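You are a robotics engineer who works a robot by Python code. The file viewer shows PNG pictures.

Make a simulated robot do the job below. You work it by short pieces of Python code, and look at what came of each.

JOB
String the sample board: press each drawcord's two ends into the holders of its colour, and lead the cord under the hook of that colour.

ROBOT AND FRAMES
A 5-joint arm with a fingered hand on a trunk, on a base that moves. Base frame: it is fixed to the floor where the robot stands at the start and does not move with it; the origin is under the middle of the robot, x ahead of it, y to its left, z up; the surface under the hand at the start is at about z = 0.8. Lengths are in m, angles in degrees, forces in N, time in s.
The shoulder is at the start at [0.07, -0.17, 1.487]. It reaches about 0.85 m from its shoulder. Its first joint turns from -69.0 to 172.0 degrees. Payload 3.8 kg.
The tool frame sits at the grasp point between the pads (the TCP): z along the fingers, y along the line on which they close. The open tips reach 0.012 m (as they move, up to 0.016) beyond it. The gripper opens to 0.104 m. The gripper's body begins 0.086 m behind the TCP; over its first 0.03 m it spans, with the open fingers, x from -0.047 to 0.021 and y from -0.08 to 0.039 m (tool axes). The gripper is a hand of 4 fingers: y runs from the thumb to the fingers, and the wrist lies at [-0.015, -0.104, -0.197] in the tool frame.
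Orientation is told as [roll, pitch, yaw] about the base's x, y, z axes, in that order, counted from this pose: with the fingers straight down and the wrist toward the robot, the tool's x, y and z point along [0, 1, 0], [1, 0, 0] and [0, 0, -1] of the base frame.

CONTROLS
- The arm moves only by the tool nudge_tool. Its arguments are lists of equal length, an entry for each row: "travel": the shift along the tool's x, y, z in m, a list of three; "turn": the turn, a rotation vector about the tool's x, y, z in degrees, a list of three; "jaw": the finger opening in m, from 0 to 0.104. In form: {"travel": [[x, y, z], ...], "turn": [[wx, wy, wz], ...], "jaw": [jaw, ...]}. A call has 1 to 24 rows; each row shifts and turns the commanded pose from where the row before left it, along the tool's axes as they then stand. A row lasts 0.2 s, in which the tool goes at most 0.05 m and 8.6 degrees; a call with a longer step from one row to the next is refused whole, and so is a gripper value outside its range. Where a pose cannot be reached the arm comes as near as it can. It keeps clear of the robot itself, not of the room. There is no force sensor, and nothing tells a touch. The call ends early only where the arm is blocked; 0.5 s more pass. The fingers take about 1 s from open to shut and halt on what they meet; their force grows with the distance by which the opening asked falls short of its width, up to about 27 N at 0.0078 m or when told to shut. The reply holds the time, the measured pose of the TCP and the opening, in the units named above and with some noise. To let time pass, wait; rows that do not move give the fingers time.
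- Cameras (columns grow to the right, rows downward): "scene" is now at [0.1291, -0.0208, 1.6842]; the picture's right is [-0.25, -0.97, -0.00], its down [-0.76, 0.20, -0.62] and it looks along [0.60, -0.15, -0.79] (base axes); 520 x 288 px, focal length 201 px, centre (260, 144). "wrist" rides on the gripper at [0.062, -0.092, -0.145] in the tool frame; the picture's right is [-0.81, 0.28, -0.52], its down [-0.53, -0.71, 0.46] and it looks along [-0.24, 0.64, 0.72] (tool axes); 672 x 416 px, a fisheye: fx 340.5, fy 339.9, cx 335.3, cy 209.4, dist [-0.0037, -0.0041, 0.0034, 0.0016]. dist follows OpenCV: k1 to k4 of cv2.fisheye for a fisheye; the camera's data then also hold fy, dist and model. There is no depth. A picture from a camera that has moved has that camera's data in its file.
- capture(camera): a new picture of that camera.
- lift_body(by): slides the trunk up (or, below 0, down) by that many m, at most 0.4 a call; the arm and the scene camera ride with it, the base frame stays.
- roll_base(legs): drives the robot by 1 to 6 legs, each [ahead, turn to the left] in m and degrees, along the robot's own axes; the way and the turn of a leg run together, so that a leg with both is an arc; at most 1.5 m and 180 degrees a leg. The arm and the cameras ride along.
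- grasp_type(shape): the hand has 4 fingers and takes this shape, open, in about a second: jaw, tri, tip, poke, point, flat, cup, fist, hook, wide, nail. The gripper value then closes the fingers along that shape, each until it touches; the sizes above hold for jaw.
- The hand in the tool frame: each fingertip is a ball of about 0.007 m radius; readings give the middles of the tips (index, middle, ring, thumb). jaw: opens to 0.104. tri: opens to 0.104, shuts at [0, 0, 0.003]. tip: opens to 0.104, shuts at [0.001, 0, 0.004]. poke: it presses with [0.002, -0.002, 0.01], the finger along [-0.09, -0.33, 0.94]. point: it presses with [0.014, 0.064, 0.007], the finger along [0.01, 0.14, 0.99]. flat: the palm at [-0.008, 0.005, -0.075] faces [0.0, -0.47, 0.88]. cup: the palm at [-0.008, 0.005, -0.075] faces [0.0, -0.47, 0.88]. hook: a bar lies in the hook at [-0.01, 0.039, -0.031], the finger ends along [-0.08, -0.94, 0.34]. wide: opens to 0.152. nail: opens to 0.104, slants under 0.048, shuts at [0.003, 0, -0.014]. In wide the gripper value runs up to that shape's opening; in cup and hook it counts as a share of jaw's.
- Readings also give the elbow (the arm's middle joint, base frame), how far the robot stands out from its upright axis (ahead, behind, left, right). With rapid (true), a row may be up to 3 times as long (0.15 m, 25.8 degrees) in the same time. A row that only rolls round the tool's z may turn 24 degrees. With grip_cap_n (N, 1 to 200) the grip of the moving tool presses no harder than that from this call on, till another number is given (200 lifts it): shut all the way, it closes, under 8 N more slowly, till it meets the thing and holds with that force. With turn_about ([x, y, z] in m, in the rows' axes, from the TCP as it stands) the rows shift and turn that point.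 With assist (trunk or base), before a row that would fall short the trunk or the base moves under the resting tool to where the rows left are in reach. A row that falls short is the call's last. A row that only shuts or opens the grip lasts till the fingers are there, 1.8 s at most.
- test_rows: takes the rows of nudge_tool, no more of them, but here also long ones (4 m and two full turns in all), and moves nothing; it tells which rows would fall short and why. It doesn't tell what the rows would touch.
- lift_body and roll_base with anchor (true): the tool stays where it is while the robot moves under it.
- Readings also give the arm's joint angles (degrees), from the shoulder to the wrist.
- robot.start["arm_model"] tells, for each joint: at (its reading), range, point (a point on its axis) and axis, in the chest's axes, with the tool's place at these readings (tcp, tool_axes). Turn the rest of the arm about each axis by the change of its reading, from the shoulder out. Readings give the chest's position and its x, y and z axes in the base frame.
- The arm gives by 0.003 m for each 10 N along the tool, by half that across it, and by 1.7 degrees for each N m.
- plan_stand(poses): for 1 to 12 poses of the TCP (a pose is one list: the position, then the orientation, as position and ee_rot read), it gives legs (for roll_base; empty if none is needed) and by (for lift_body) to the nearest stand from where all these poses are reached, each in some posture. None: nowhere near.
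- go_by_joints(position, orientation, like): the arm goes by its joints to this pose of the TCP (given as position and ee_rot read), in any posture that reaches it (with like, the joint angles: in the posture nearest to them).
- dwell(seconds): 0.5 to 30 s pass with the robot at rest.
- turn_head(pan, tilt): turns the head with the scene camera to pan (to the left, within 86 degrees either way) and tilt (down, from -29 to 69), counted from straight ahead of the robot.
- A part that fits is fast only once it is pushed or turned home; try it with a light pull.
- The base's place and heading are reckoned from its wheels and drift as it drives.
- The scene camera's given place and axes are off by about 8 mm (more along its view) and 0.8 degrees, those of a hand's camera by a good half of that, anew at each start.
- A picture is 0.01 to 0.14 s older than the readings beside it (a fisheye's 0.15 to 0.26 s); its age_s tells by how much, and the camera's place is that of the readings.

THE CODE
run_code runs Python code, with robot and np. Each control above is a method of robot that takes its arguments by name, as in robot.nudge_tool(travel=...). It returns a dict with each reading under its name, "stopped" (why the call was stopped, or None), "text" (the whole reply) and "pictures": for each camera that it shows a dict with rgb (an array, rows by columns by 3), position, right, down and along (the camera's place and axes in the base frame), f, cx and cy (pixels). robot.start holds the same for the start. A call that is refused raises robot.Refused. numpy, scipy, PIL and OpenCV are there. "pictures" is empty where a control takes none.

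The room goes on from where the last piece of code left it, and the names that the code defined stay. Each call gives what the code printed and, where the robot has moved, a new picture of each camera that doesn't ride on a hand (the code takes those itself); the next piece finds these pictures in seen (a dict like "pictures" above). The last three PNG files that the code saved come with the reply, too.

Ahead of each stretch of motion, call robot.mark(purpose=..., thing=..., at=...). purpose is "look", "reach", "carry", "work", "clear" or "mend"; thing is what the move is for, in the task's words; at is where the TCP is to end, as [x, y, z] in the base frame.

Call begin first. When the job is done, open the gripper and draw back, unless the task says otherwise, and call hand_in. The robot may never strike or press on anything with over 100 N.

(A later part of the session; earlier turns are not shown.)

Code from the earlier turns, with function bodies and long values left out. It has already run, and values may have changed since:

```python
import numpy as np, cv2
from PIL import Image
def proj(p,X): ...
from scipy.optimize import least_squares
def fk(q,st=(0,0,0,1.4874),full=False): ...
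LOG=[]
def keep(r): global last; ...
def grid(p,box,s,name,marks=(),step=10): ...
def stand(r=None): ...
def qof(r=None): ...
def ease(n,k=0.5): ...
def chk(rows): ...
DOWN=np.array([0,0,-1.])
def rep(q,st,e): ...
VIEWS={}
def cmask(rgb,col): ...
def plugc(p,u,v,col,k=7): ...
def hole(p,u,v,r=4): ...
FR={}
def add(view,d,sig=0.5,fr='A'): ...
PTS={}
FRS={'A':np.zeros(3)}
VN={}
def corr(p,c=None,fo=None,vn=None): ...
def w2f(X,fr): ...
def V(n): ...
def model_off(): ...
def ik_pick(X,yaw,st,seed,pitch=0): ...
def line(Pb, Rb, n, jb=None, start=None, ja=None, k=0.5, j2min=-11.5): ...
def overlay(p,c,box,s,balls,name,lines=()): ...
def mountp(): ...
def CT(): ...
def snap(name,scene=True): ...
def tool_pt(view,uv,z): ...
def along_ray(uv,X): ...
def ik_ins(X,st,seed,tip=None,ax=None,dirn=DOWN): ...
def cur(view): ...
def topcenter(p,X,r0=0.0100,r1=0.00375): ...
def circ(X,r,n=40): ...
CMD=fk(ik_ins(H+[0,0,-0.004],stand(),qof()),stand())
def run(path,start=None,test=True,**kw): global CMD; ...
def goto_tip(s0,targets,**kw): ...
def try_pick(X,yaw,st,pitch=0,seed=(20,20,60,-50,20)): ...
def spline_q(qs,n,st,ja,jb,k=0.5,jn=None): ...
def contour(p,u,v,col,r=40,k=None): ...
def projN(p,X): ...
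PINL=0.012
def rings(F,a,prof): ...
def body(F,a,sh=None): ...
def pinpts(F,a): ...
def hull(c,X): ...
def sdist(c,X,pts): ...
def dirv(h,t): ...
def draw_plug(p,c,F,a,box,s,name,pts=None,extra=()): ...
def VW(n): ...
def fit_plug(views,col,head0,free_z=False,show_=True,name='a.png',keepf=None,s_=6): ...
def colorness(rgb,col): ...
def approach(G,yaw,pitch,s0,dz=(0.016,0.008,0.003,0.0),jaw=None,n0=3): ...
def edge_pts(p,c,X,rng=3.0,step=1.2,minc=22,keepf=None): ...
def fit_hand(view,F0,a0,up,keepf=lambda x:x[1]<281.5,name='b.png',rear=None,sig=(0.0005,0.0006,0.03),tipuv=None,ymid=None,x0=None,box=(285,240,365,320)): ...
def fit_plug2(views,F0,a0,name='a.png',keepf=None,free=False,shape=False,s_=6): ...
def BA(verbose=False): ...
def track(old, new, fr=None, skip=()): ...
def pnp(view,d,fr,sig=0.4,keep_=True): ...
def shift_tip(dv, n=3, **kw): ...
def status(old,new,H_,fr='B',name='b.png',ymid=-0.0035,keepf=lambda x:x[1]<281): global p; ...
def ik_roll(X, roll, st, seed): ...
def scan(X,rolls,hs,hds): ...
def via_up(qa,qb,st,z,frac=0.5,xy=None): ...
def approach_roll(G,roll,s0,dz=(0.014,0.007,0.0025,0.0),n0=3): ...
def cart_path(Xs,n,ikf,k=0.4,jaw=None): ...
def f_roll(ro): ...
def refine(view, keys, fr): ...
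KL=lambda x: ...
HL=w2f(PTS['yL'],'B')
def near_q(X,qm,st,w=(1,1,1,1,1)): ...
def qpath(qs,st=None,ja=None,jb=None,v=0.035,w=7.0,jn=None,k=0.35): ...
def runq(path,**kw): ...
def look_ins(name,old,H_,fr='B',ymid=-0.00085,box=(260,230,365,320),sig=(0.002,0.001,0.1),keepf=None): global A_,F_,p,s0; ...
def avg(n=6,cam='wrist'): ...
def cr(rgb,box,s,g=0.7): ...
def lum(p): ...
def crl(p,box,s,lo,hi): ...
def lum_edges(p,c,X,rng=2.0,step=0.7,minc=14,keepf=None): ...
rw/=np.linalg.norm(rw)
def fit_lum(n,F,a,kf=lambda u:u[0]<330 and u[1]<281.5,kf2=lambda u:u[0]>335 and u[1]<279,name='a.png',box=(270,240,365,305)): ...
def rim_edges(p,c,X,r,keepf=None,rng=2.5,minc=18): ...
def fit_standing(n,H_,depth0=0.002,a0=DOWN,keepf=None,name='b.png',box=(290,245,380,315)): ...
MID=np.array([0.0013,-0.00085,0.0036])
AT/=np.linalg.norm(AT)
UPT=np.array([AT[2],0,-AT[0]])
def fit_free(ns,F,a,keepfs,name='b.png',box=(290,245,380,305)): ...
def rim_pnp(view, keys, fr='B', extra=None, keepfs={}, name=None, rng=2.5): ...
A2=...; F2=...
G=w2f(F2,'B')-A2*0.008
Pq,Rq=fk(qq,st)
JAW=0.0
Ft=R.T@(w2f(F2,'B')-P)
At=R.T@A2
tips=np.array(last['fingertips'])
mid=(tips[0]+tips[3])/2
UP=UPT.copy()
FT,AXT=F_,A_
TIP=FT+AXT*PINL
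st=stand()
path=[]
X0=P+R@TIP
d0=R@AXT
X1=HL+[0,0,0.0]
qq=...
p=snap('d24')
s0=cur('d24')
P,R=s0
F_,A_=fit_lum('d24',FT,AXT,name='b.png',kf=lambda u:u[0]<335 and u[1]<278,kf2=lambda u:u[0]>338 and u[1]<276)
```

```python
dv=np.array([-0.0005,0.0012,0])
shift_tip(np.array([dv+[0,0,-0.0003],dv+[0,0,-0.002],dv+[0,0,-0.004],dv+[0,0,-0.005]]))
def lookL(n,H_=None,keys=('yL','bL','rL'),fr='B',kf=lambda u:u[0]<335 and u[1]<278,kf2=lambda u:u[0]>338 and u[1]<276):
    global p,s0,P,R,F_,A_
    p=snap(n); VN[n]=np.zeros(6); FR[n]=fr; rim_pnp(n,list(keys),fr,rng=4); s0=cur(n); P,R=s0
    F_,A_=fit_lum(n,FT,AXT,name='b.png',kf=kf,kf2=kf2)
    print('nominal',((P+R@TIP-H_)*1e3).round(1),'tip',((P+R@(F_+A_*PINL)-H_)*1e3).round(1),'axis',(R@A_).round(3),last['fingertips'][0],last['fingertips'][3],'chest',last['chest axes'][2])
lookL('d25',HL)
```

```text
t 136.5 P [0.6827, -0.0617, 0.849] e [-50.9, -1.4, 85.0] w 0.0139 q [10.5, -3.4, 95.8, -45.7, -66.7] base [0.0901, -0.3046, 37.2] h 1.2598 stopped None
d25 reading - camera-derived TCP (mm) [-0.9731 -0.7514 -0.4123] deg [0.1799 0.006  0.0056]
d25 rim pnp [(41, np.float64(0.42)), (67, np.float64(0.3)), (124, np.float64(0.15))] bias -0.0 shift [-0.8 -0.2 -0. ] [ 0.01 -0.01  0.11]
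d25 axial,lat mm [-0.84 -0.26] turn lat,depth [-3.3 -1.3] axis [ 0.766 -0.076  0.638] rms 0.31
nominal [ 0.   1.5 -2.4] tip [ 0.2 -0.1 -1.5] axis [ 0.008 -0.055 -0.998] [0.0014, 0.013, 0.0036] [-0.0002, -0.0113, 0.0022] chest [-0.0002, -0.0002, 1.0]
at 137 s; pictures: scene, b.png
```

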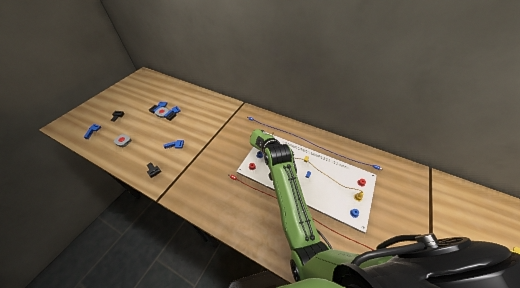

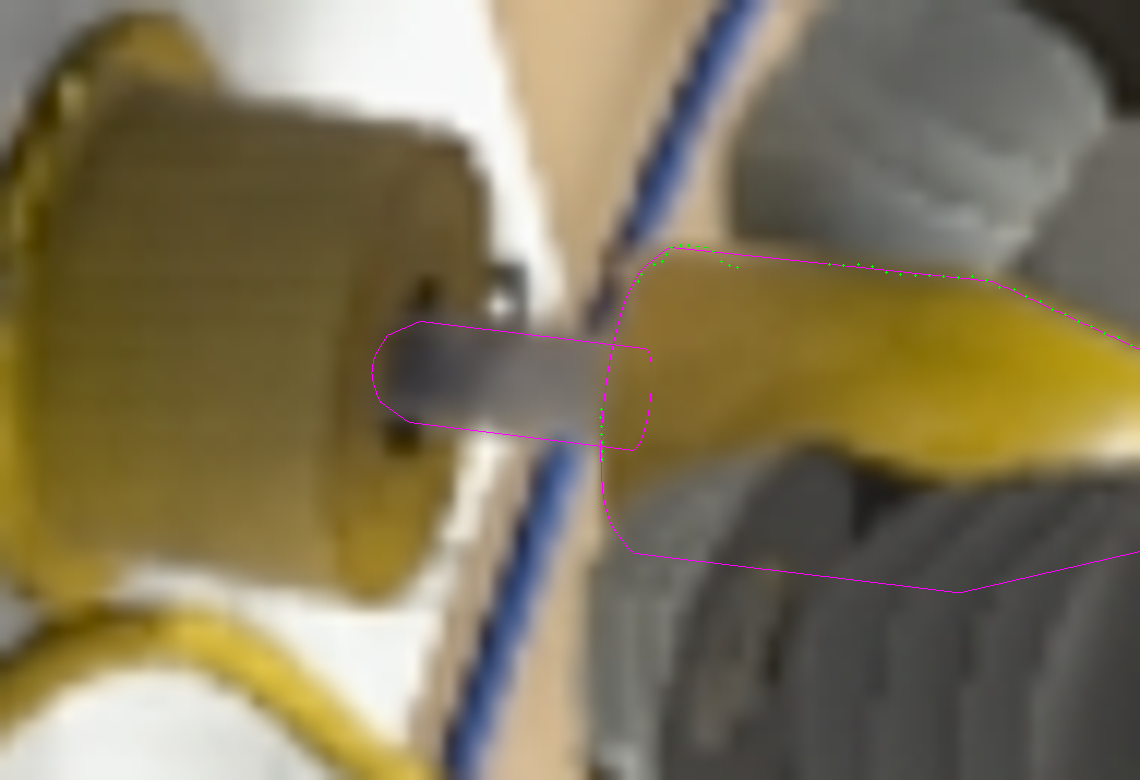

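```python
dv=np.array([0.0,-0.001,0])
shift_tip(np.array([dv*0.6,dv+[0,0,-0.001],dv+[0,0,-0.0022],dv+[0,0,-0.003]]),grip_cap_n=14)
lookL('d26',HL)
```

```text
t 137.6 P [0.6836, -0.0625, 0.8471] e [-50.9, -1.4, 84.9] w 0.0124 q [10.4, -3.3, 95.5, -45.2, -66.6] base [0.0902, -0.3046, 37.2] h 1.2607 stopped None
d26 reading - camera-derived TCP (mm) [ 1.4505 -0.6259 -0.2604] deg [ 0.0479  0.029  -0.0514]
d26 rim pnp [(43, np.float64(0.5)), (69, np.float64(0.27)), (121, np.float64(0.16))] bias 0.0 shift [ 0.8 -0.2 -0.4] [-0.   -0.03  0.14]
d26 axial,lat mm [-0.16 -0.16] turn lat,depth [-3.5  5.4] axis [ 0.698 -0.019  0.716] rms 0.6
nominal [ 0.1  0.7 -4.8] tip [ 2.6  0.3 -4.5] axis [ 0.116 -0.005 -0.993] [0.001, 0.0111, 0.0031] [-0.0003, -0.0105, 0.002] chest [-0.0004, -0.0002, 1.0]
at 138 s; pictures: scene, b.png
```

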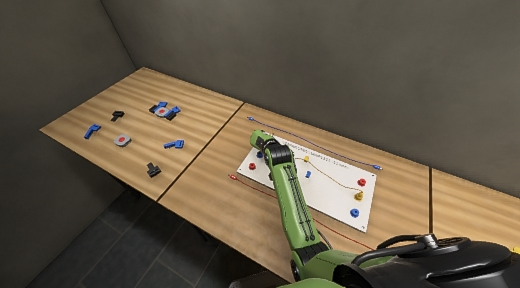

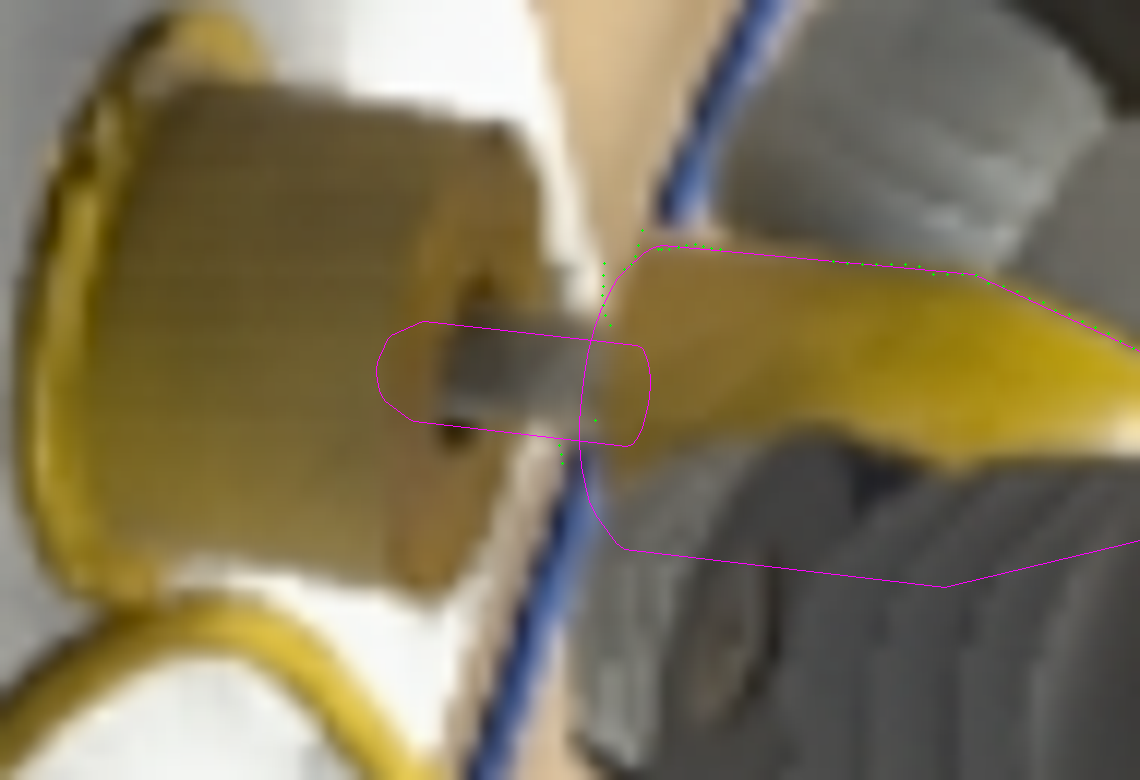

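```python
dv=np.array([0.0,-0.0005,0])
shift_tip(np.array([dv+[0,0,-0.001],dv+[0,0,-0.0025],dv+[0,0,-0.004]]))
lookL('d27',HL)
```

```text
t 138.5 P [0.6815, -0.0622, 0.8455] e [-51.2, -1.6, 84.9] w 0.0124 q [10.2, -3.3, 95.1, -44.4, -66.7] base [0.0902, -0.3046, 37.2] h 1.2588 stopped None
d27 reading - camera-derived TCP (mm) [-0.4908 -0.8394 -0.0454] deg [ 0.1861 -0.0236  0.0527]
d27 rim pnp [(43, np.float64(0.68)), (64, np.float64(0.31)), (122, np.float64(0.17))] bias -0.05 shift [ 0.5 -0.7  0.3] [ 0.01 -0.01  0.16]
d27 axial,lat mm [-0.54 -0.19] turn lat,depth [-4.4  5.2] axis [ 0.696 -0.034  0.718] rms 0.53
nominal [-0.2  0.8 -5.9] tip [ 2.3  0.  -5.2] axis [ 0.122 -0.02  -0.992] [0.001, 0.0111, 0.0031] [-0.0007, -0.0093, 0.0017] chest [-0.0009, -0.0003, 1.0]
at 139 s; pictures: scene, b.png
```

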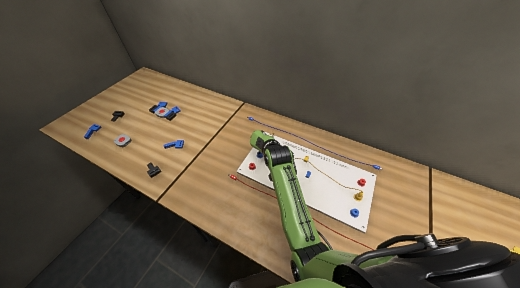

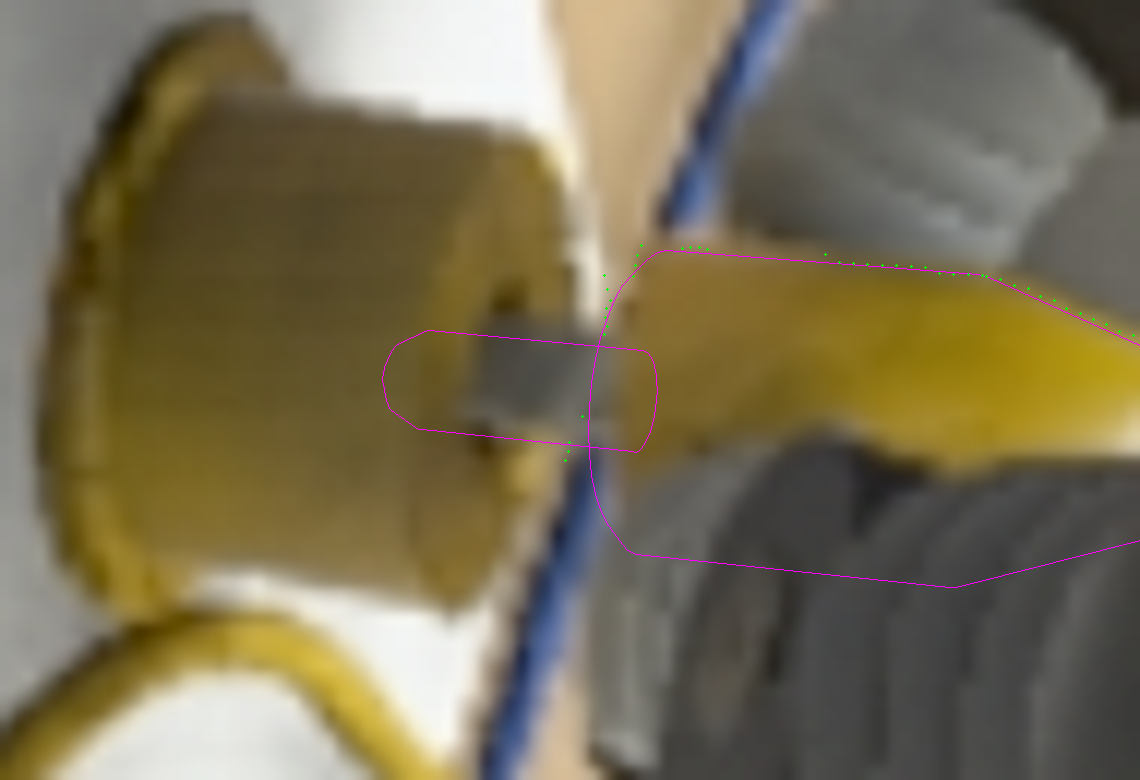

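```python
box=(295,250,375,295)
rows=[]
for n in ['d24','d25','d26','d27']:
    q_=VIEWS[n]; rows.append(np.hstack([cr(q_['rgb'],box,8,0.7),np.dstack([crl(q_,box,8,30,170)]*3)]))
Image.fromarray(np.vstack(rows)).save('a.png')
for e in LOG[-3:]: print(type(e), (e.keys() if hasattr(e,'keys') else e))
```

```text
<class 'dict'> dict_keys(['stopped', 'clock', 'position', 'ee_rot', 'gripper_width', 'shape', 'fingertips', 'joint angles', 'elbow', "joints allow a turn about the tool's z of", 'trunk travel left (down, up)', 'robot x, y, heading', 'stands out', 'chest position', 'chest axes', 'head pan, tilt'])
<class 'dict'> dict_keys(['stopped', 'clock', 'position', 'ee_rot', 'gripper_width', 'shape', 'fingertips', 'joint angles', 'elbow', "joints allow a turn about the tool's z of", 'trunk travel left (down, up)', 'robot x, y, heading', 'stands out', 'chest position', 'chest axes', 'head pan, tilt'])
<class 'dict'> dict_keys(['stopped', 'clock', 'position', 'ee_rot', 'gripper_width', 'shape', 'fingertips', 'joint angles', 'elbow', "joints allow a turn about the tool's z of", 'trunk travel left (down, up)', 'robot x, y, heading', 'stands out', 'chest position', 'chest axes', 'head pan, tilt'])
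at 139 s; pictures: a.png
```

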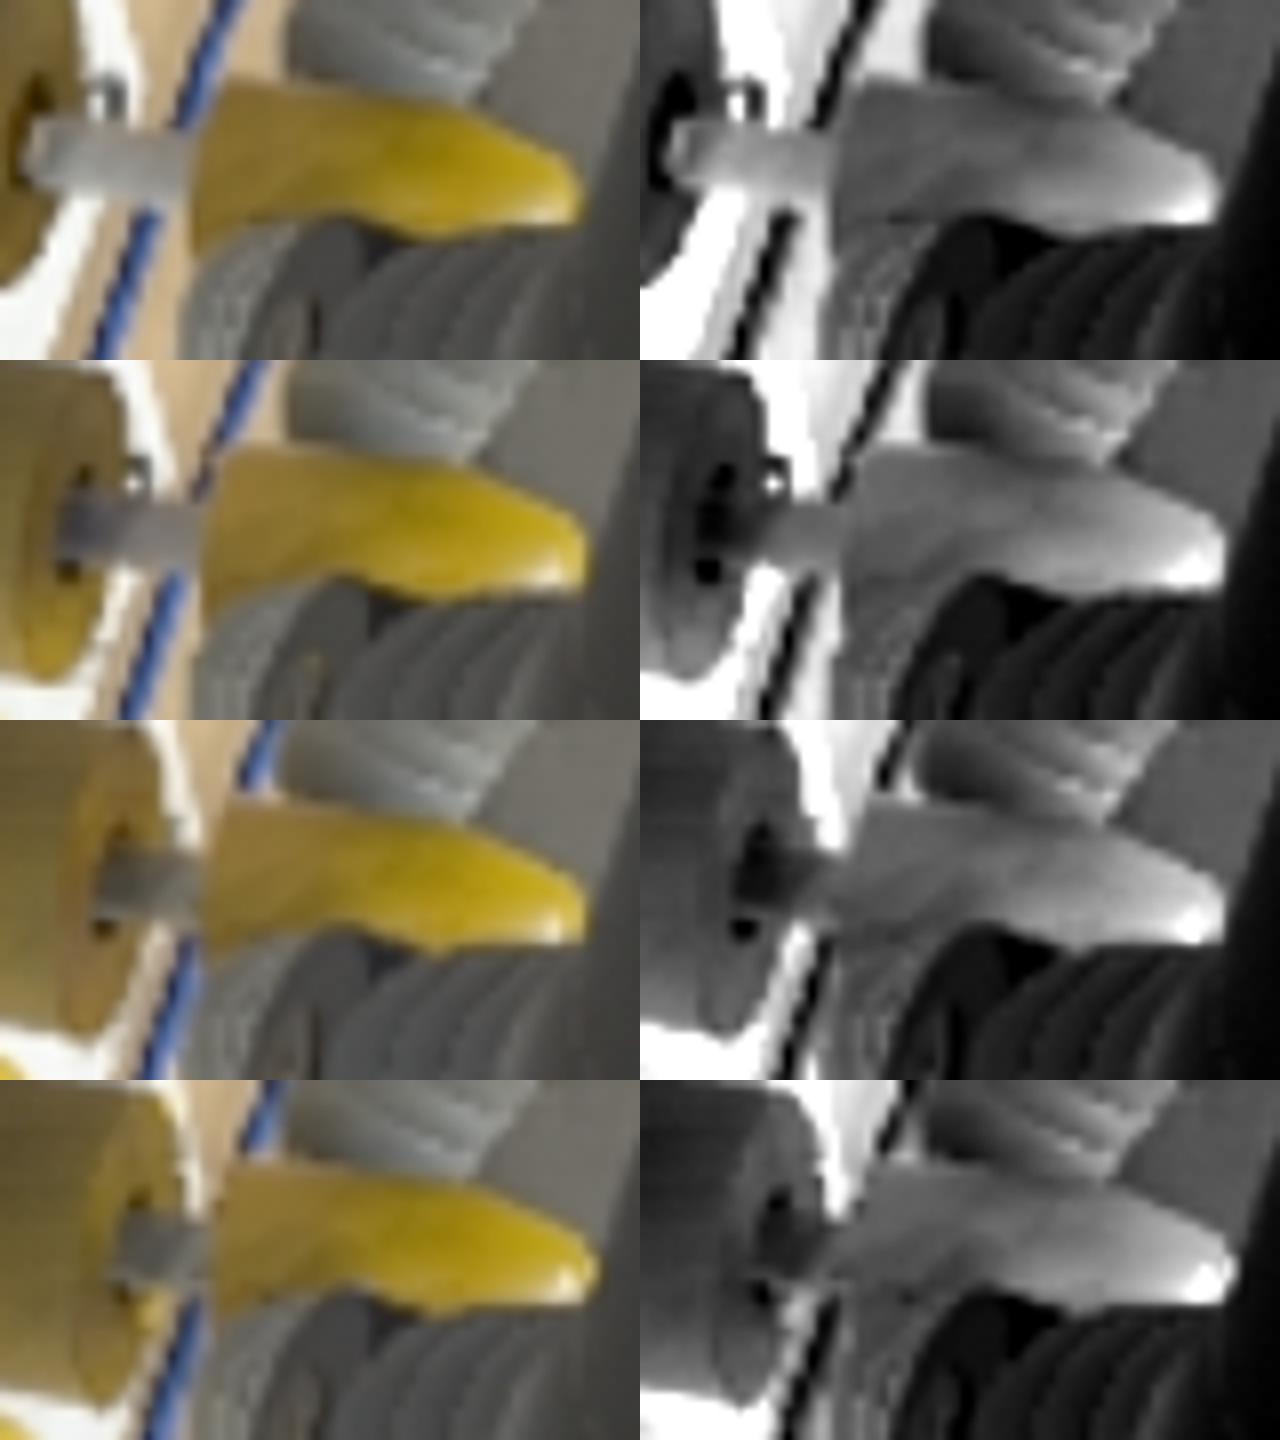

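```python
for e in LOG:
    P_=np.array(e['position'])
    if (np.linalg.norm(P_[:2]-[0.59,-0.435])<0.02 or (np.linalg.norm(P_[:2]-[0.684,-0.061])<0.02 and e['clock']>123)) and P_[2]<0.88:
        t=np.array(e['fingertips']); print(round(e['clock'],1),P_.round(4),np.round(e['ee_rot'],1),'sep',round((t[0,1]-t[3,1])*1e3,1),(t[[0,3]]*1e3).round(1).tolist(),e['chest axes'][2],e['chest position'][2])
print(CMD[0])
```

```text
75.7 [ 0.5954 -0.4415  0.8579] [50.5 -0.4  0.7] sep 23.9 [[1.6, 9.0, 4.5], [-1.0, -14.9, 3.6]] [0.0004, -0.0004, 1.0] 1.3772
77.0 [ 0.5937 -0.4412  0.8505] [50.5 -0.5 -0.7] sep 24.5 [[1.6, 9.0, 4.5], [-0.4, -15.5, 3.1]] [-0.0002, -0.0002, 1.0] 1.3774
77.9 [ 0.5941 -0.4409  0.8462] [50.7 -0.4 -1.7] sep 23.7 [[2.5, 8.2, 3.6], [-0.4, -15.5, 3.1]] [-0.0007, -0.0003, 1.0] 1.3789
78.7 [ 0.5944 -0.4409  0.8433] [50.9 -0.6 -2.3] sep 21.4 [[1.4, 6.5, 3.6], [1.1, -14.9, 3.5]] [-0.0011, -0.0002, 1.0] 1.379
79.9 [ 0.5948 -0.4427  0.8383] [50.6 -0.6 -3.2] sep 20.9 [[1.7, 7.0, 3.7], [1.2, -13.9, 2.6]] [-0.0019, -0.0003, 1.0] 1.3768
81.0 [ 0.5945 -0.4429  0.8403] [50.5 -0.5 -2.4] sep 20.9 [[1.7, 7.0, 3.7], [0.0, -13.9, 3.4]] [0.0001, -0.0003, 1.0] 1.3774
124.3 [ 0.6789 -0.0612  0.8607] [-52.9  -1.2  86. ] sep 23.9 [[0.9, 11.1, 4.2], [1.8, -12.8, 2.9]] [0.0001, -0.0001, 1.0] 1.2597
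125.1 [ 0.6799 -0.0625  0.8539] [-53.   -1.2  86.1] sep 23.3 [[0.9, 11.1, 4.2], [1.6, -12.2, 2.6]] [-0.0002, -0.0002, 1.0] 1.2598
126.3 [ 0.6802 -0.06    0.8523] [-53.   -1.2  86.1] sep 23.3 [[0.9, 11.1, 4.2], [1.6, -12.2, 2.6]] [-0.0003, -0.0002, 1.0] 1.2598
127.4 [ 0.6774 -0.0631  0.8484] [-52.8  -1.1  86. ] sep 16.5 [[0.9, 11.1, 4.2], [-0.3, -5.4, 3.9]] [-0.0001, -0.0001, 1.0] 1.2598
128.9 [ 0.6778 -0.063   0.8484] [-52.8  -1.1  86. ] sep 35.6 [[0.7, 16.8, 2.6], [-0.3, -18.8, 2.7]] [0.0001, -0.0001, 1.0] 1.2597
130.1 [ 0.6883 -0.0641  0.85  ] [-35.2  -1.   76.1] sep 35.6 [[0.7, 16.8, 2.6], [-0.3, -18.8, 2.7]] [0.0002, 0.0, 1.0] 1.2597
131.1 [ 0.6919 -0.0607  0.8513] [-30.    4.8  75.7] sep 35.6 [[0.7, 16.8, 2.6], [-0.3, -18.8, 2.7]] [0.0002, 0.0, 1.0] 1.2597
133.7 [ 0.693  -0.0615  0.8503] [-27.5   7.9  76. ] sep 23.7 [[1.4, 13.0, 3.6], [0.5, -10.7, 2.3]] [0.0001, -0.0001, 1.0] 1.2597
135.4 [ 0.6839 -0.0626  0.8514] [-50.8  -1.2  84.9] sep 23.7 [[1.4, 13.0, 3.6], [0.5, -10.7, 2.3]] [0.0001, 0.0, 1.0] 1.2598
136.5 [ 0.6827 -0.0617  0.849 ] [-50.9  -1.4  85. ] sep 24.3 [[1.4, 13.0, 3.6], [-0.2, -11.3, 2.2]] [-0.0002, -0.0002, 1.0] 1.2598
137.6 [ 0.6836 -0.0625  0.8471] [-50.9  -1.4  84.9] sep 21.6 [[1.0, 11.1, 3.1], [-0.3, -10.5, 2.0]] [-0.0004, -0.0002, 1.0] 1.2607
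138.5 [ 0.6815 -0.0622  0.8455] [-51.2  -1.6  84.9] sep 20.4 [[1.0, 11.1, 3.1], [-0.7, -9.3, 1.7]] [-0.0009, -0.0003, 1.0] 1.2588
[ 0.6823 -0.0625  0.8398]
at 139 s; pictures: none, as the robot has not moved
```

```python
dv=np.array([0.0003,-0.0006,0])
shift_tip(np.array([dv*0.5,dv+[0,0,-0.001],dv+[0,0,-0.0025],dv+[0,0,-0.004]]),grip_cap_n=20)
lookL('d28',HL); grid(p,(270,235,380,310),11,'b.png')
```

```text
t 139.5 P [0.6831, -0.061, 0.8448] e [-51.3, -1.7, 84.9] w 0.0118 q [10.1, -3.3, 94.9, -43.9, -66.6] base [0.0901, -0.3046, 37.2] h 1.2603 stopped None
d28 reading - camera-derived TCP (mm) [0.6323 1.5372 1.3901] deg [0.144  0.0753 0.1463]
d28 rim pnp [(49, np.float64(0.62)), (66, np.float64(0.35)), (120, np.float64(0.22))] bias -0.08 shift [ 0.2 -0.1  1.1] [0.07 0.03 0.28]
d28 axial,lat mm [-0.96 -0.02] turn lat,depth [-4.2  3.2] axis [ 0.717 -0.05   0.696] rms 0.51
nominal [-0.3  0.6 -7.2] tip [ 1.5 -0.3 -6.1] axis [ 0.094 -0.029 -0.995] [0.001, 0.0111, 0.0031] [-0.0007, -0.0093, 0.0017] chest [-0.0014, -0.0005, 1.0]
at 140 s; pictures: scene, b.png
```

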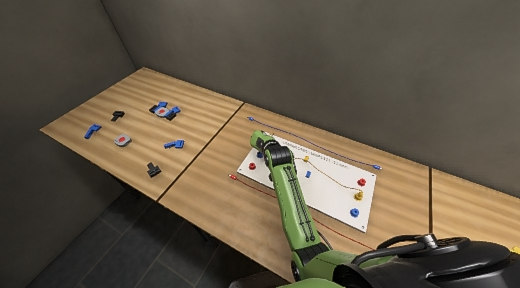

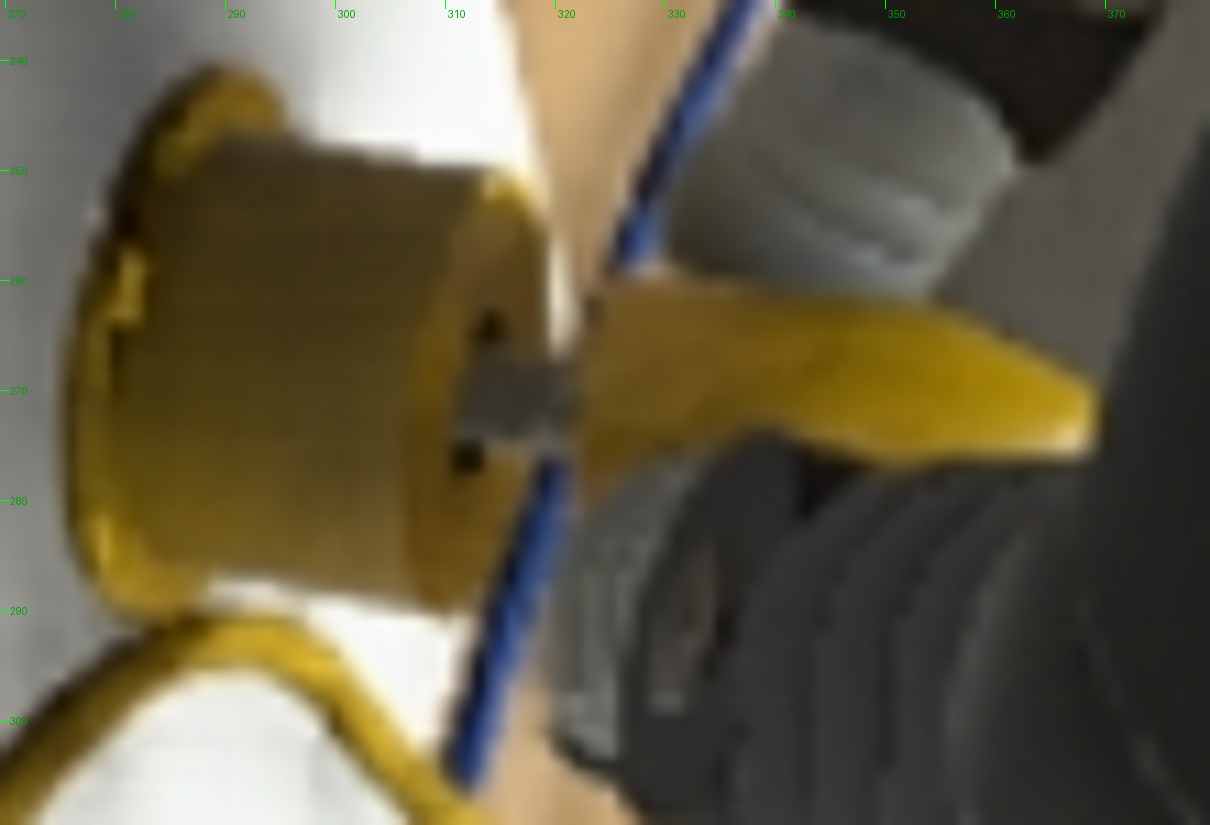

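```python
dv=np.array([0.0008,-0.0019,0])
shift_tip(np.array([dv*0.35,dv*0.7,dv]))
lookL('d29',HL); grid(p,(270,235,380,310),11,'b.png')
```

```text
t 140.4 P [0.6834, -0.0639, 0.8439] e [-51.2, -1.8, 84.6] w 0.0119 q [10.1, -3.1, 94.8, -43.9, -66.2] base [0.0902, -0.3046, 37.2] h 1.2603 stopped None
d29 reading - camera-derived TCP (mm) [ 0.6651 -0.4433 -0.0375] deg [ 0.1613 -0.0847 -0.0501]
d29 rim pnp [(41, np.float64(0.61)), (66, np.float64(0.27)), (114, np.float64(0.2))] bias -0.01 shift [ 0.5 -0.9 -0.2] [ 0.01 -0.15  0.5 ]
d29 axial,lat mm [-0.77  0.52] turn lat,depth [-1.7  1.5] axis [ 0.749 -0.028  0.662] rms 0.65
nominal [ 0.1 -0.4 -7.6] tip [ 0.6 -0.3 -6.8] axis [ 0.048 -0.003 -0.999] [0.0014, 0.0133, 0.0033] [-0.0005, -0.0092, 0.002] chest [-0.0018, -0.0002, 1.0]
at 141 s; pictures: scene, b.png
```

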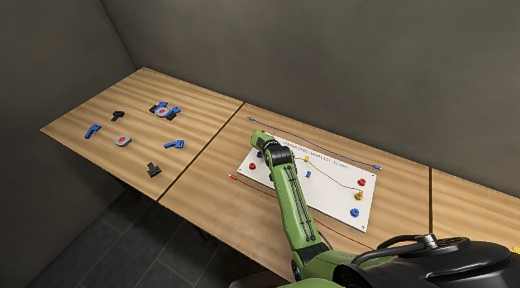

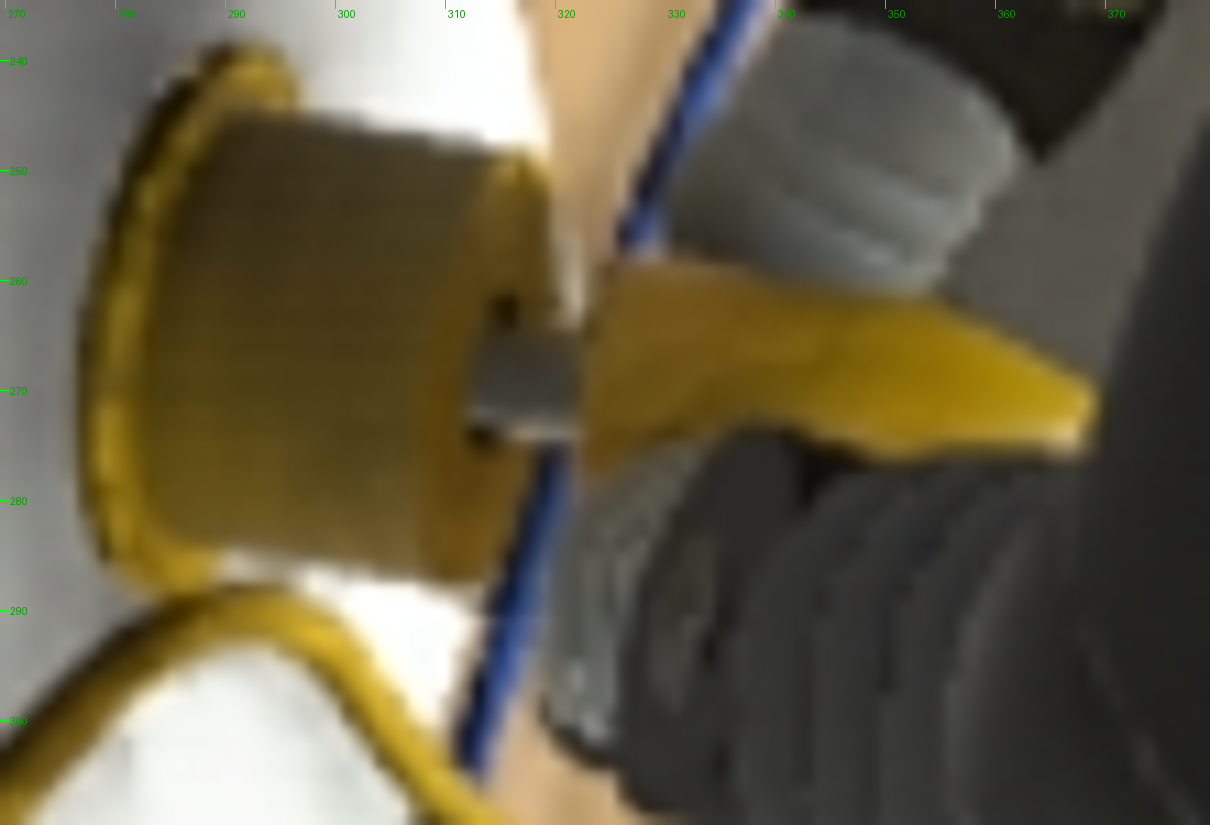

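```python
dv=-rw*0.0025+np.array([-0.0002,0.0004,0])
shift_tip(np.array([dv*0.35,dv*0.7,dv]))
lookL('d30',HL); grid(p,(270,235,380,310),11,'b.png')
```

```text
t 141.5 P [0.6811, -0.0638, 0.8439] e [-51.1, -1.8, 84.5] w 0.0122 q [9.8, -3.2, 95.2, -44.0, -66.2] base [0.0902, -0.3046, 37.2] h 1.2603 stopped None
d30 reading - camera-derived TCP (mm) [-1.1239  0.5116  0.5114] deg [ 0.0402 -0.0313 -0.0594]
d30 rim pnp [(48, np.float64(0.52)), (71, np.float64(0.26)), (115, np.float64(0.21))] bias -0.04 shift [-0.  -0.4  0.1] [-0.01 -0.05  0.25]
d30 axial,lat mm [-0.66  0.5 ] turn lat,depth [ -1.2 -15.8] axis [ 0.883 -0.167  0.439] rms 0.28
nominal [-0.7 -1.4 -8.2] tip [-5.9 -3.9 -6.8] axis [-0.224 -0.118 -0.967] [0.0014, 0.0133, 0.0033] [0.0001, -0.01, 0.0024] chest [-0.0013, -0.0003, 1.0]
at 141 s; pictures: scene, b.png
```

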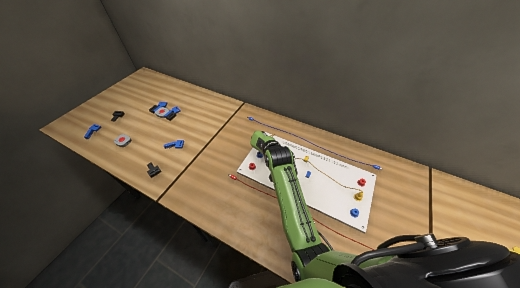

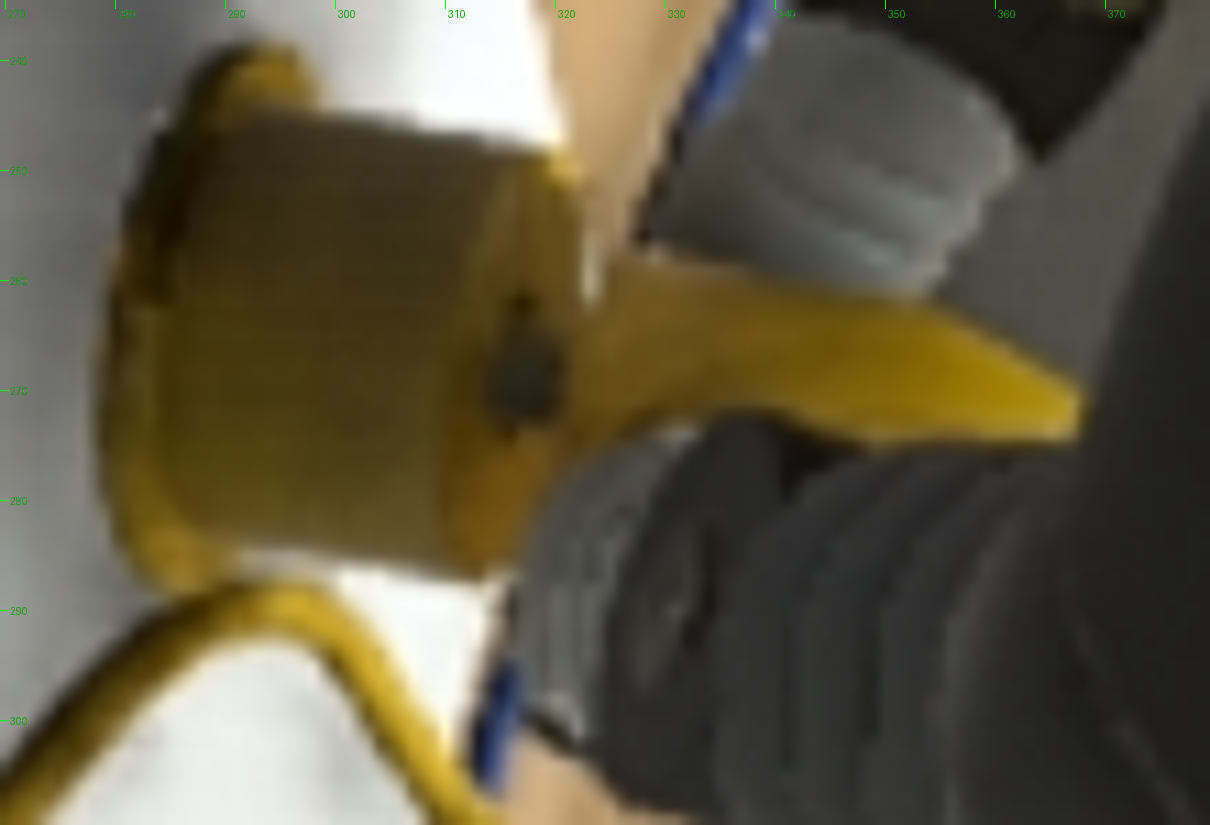

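```python
st=stand(); qq=qof(); path=[]
Xc=CMD[0]+CMD[1]@MID; Xa=P+R@MID; print('cmd',(Xc-HL)*1e3,'actual',(Xa-HL)*1e3)
G=HL+[0,0,0.0043+0.0108]
Xn=np.r_[HL[:2]+[-0.0003,-0.0008],Xa[2]]
for X,j in [((Xc+Xn)/2,0.0),(Xn,0.0),(Xn,0.018),((Xn+G)/2,0.018),(G,0.018),(G,0.018),(G,0.0),(G,0.0)]:
    qq=ik_ins(X,st,qq,tip=MID+UPT*0.0003,ax=AXT); path.append((*fk(qq,st),j))
run(path,start=CMD,test=False,grip_cap_n=20)
p=snap('d31'); VN['d31']=np.zeros(6); FR['d31']='B'; rim_pnp('d31',['yL','bL','rL'],rng=4); s0=cur('d31'); P,R=s0
t=np.array(last['fingertips']); print(t[[0,3]]*1e3,'pinch mid - hole',(P+R@(t[0]+t[3])/2-HL)*1e3,last['chest axes'][2]); grid(p,(270,235,380,310),11,'b.png')
```

```text
cmd [-1.3808 -4.4758  2.4349] actual [-0.3714 -2.7128 10.2446]
t 144.1 P [0.6841, -0.0619, 0.8489] e [-50.5, -1.3, 84.8] w 0.0096 q [10.6, -3.3, 95.8, -46.1, -66.2] base [0.0902, -0.3046, 37.2] h 1.2594 stopped None
d31 reading - camera-derived TCP (mm) [ 1.2017 -0.9472 -0.6456] deg [0.0346 0.0613 0.0881]
d31 rim pnp [(45, np.float64(0.66)), (69, np.float64(0.3)), (120, np.float64(0.21))] bias -0.09 shift [ 0.8 -0.6 -0.8] [ 0.   -0.06  0.05]
[[  1.5   9.6   3.7]
 [  1.  -12.7   1.5]] pinch mid - hole [ 0.6347 -0.8694 16.1525] [0.0002, 0.0001, 1.0]
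at 144 s; pictures: scene, b.png
```

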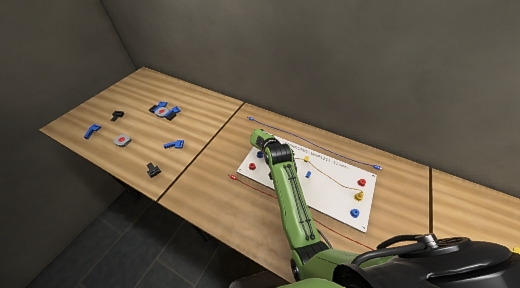

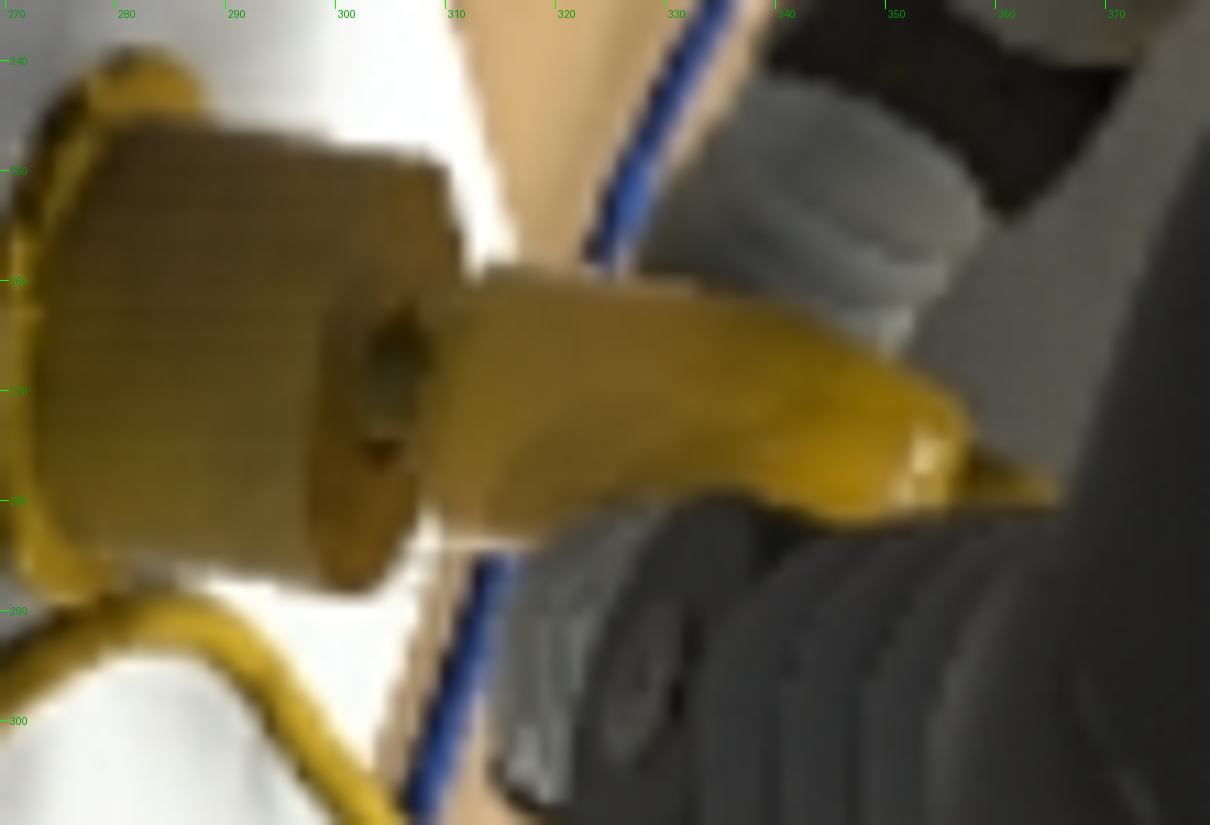

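```python
dv=np.array([-0.0018,-0.0018,0])
shift_tip(np.array([dv*0.25+[0,0,-0.0025],dv*0.55+[0,0,-0.0055],dv*0.85+[0,0,-0.0085],dv+[0,0,-0.011],dv+[0,0,-0.0115]]),grip_cap_n=22)
def lookG(n,H_,keys=('yL','bL','rL'),fr='B',box=(270,235,380,310)):
    global p,s0,P,R
    p=snap(n); VN[n]=np.zeros(6); FR[n]=fr; rim_pnp(n,list(keys),fr,rng=4); s0=cur(n); P,R=s0
    t=np.array(last['fingertips']); print((t[[0,3]]*1e3).tolist(),'pinch mid - hole',((P+R@(t[0]+t[3])/2-H_)*1e3).round(1),'MID',((P+R@MID-H_)*1e3).round(1),'cmd MID',((CMD[0]+CMD[1]@MID-H_)*1e3).round(1),last['chest axes'][2]); grid(p,box,11,'b.png')
lookG('d32',HL)
```

```text
t 145.6 P [0.6817, -0.0619, 0.8429] e [-51.0, -1.7, 84.7] w 0.0088 q [10.1, -3.3, 95.0, -44.0, -66.3] base [0.0902, -0.3046, 37.2] h 1.2593 stopped None
d32 reading - camera-derived TCP (mm) [-0.8522 -0.4388  0.3049] deg [0.0544 0.0601 0.0281]
d32 rim pnp [(36, np.float64(0.73)), (65, np.float64(0.27)), (123, np.float64(0.2))] bias -0.11 shift [0.1 0.  0.8] [ 0.04 -0.05  0.25]
[[1.0, 9.4, 4.5], [-0.4, -12.0, 1.4]] pinch mid - hole [ 0.2  0.1 11.4] MID [ 0.1  0.6 10.2] cmd MID [-1.5 -1.8  3.6] [-0.0006, 0.0001, 1.0]
at 146 s; pictures: scene, b.png
```

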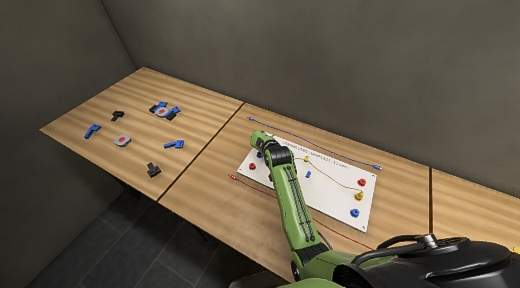

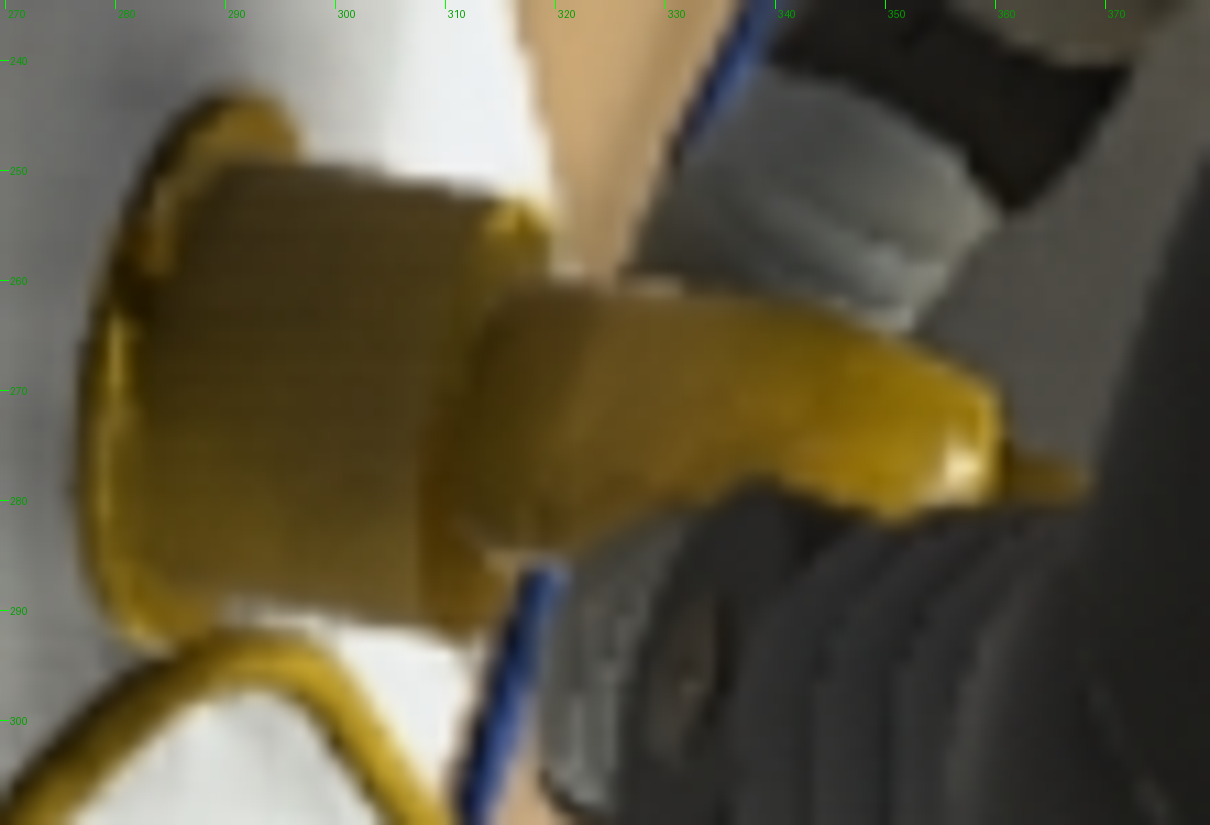

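```python
def seat_depth(n,H,name='a.png',keepf=lambda u:u[0]>322 and u[1]<276):
    p=VIEWS[n]; c=VW(n); x=np.array([0,0,0.012,0,0.])
    def un(x):
        a=np.array([x[3],x[4],-1.]); a/=np.linalg.norm(a); return H+[x[0],x[1],0]+a*(x[2]-PINL),a
    for rng in (4,3,2,2):
        pts=edge_pts(p,c,body(*un(x)),rng,keepf=keepf)
        x=least_squares(lambda x:np.r_[sdist(c,body(*un(x)),pts),x[:2]/0.0002,x[3:]/0.02],x,x_scale=[1e-3]*3+[.03,.03],loss='soft_l1',f_scale=0.5).x
    print(n,'gap mm',round((PINL-x[2])*1e3,2),'axis',un(x)[1].round(3),'rms',np.std(sdist(c,body(*un(x)),pts)).round(2))
    u,v=proj(c,H+[0,0,0.008]).astype(int)
    if name: draw_plug(p,c,*un(x),(u-45,v-35,u+45,v+35),11,name,pts)
seat_depth('d32',PTS['yL'],None)
shift_tip(np.array([[-0.0003,-0.0005,-0.0018],[-0.0005,-0.0009,-0.0035]]))
lookG('d33',HL); seat_depth('d33',PTS['yL'])
```

```text
d32 gap mm 0.58 axis [ 0.005 -0.024 -1.   ] rms 0.42
t 146.3 P [0.6818, -0.0623, 0.8425] e [-51.4, -1.9, 84.7] w 0.0087 q [10.0, -3.3, 94.7, -43.5, -66.3] base [0.0902, -0.3046, 37.2] h 1.2602 stopped None
d33 reading - camera-derived TCP (mm) [ 0.3849 -0.3667 -1.512 ] deg [ 0.0267 -0.1228  0.0168]
d33 rim pnp [(32, np.float64(0.55)), (69, np.float64(0.27)), (120, np.float64(0.19))] bias -0.05 shift [ 1.1 -0.3 -0.8] [ 0.01 -0.08  0.23]
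[[1.0, 9.4, 4.5], [-0.4, -12.0, 1.4]] pinch mid - hole [ 0.1 -0.8 11.3] MID [ 0.  -0.3 10.1] cmd MID [-2.  -2.7  0.1] [-0.0011, -0.0001, 1.0]
d33 gap mm 0.6 axis [ 0.005 -0.01  -1.   ] rms 0.32
at 146 s; pictures: scene, b.png, a.png
```

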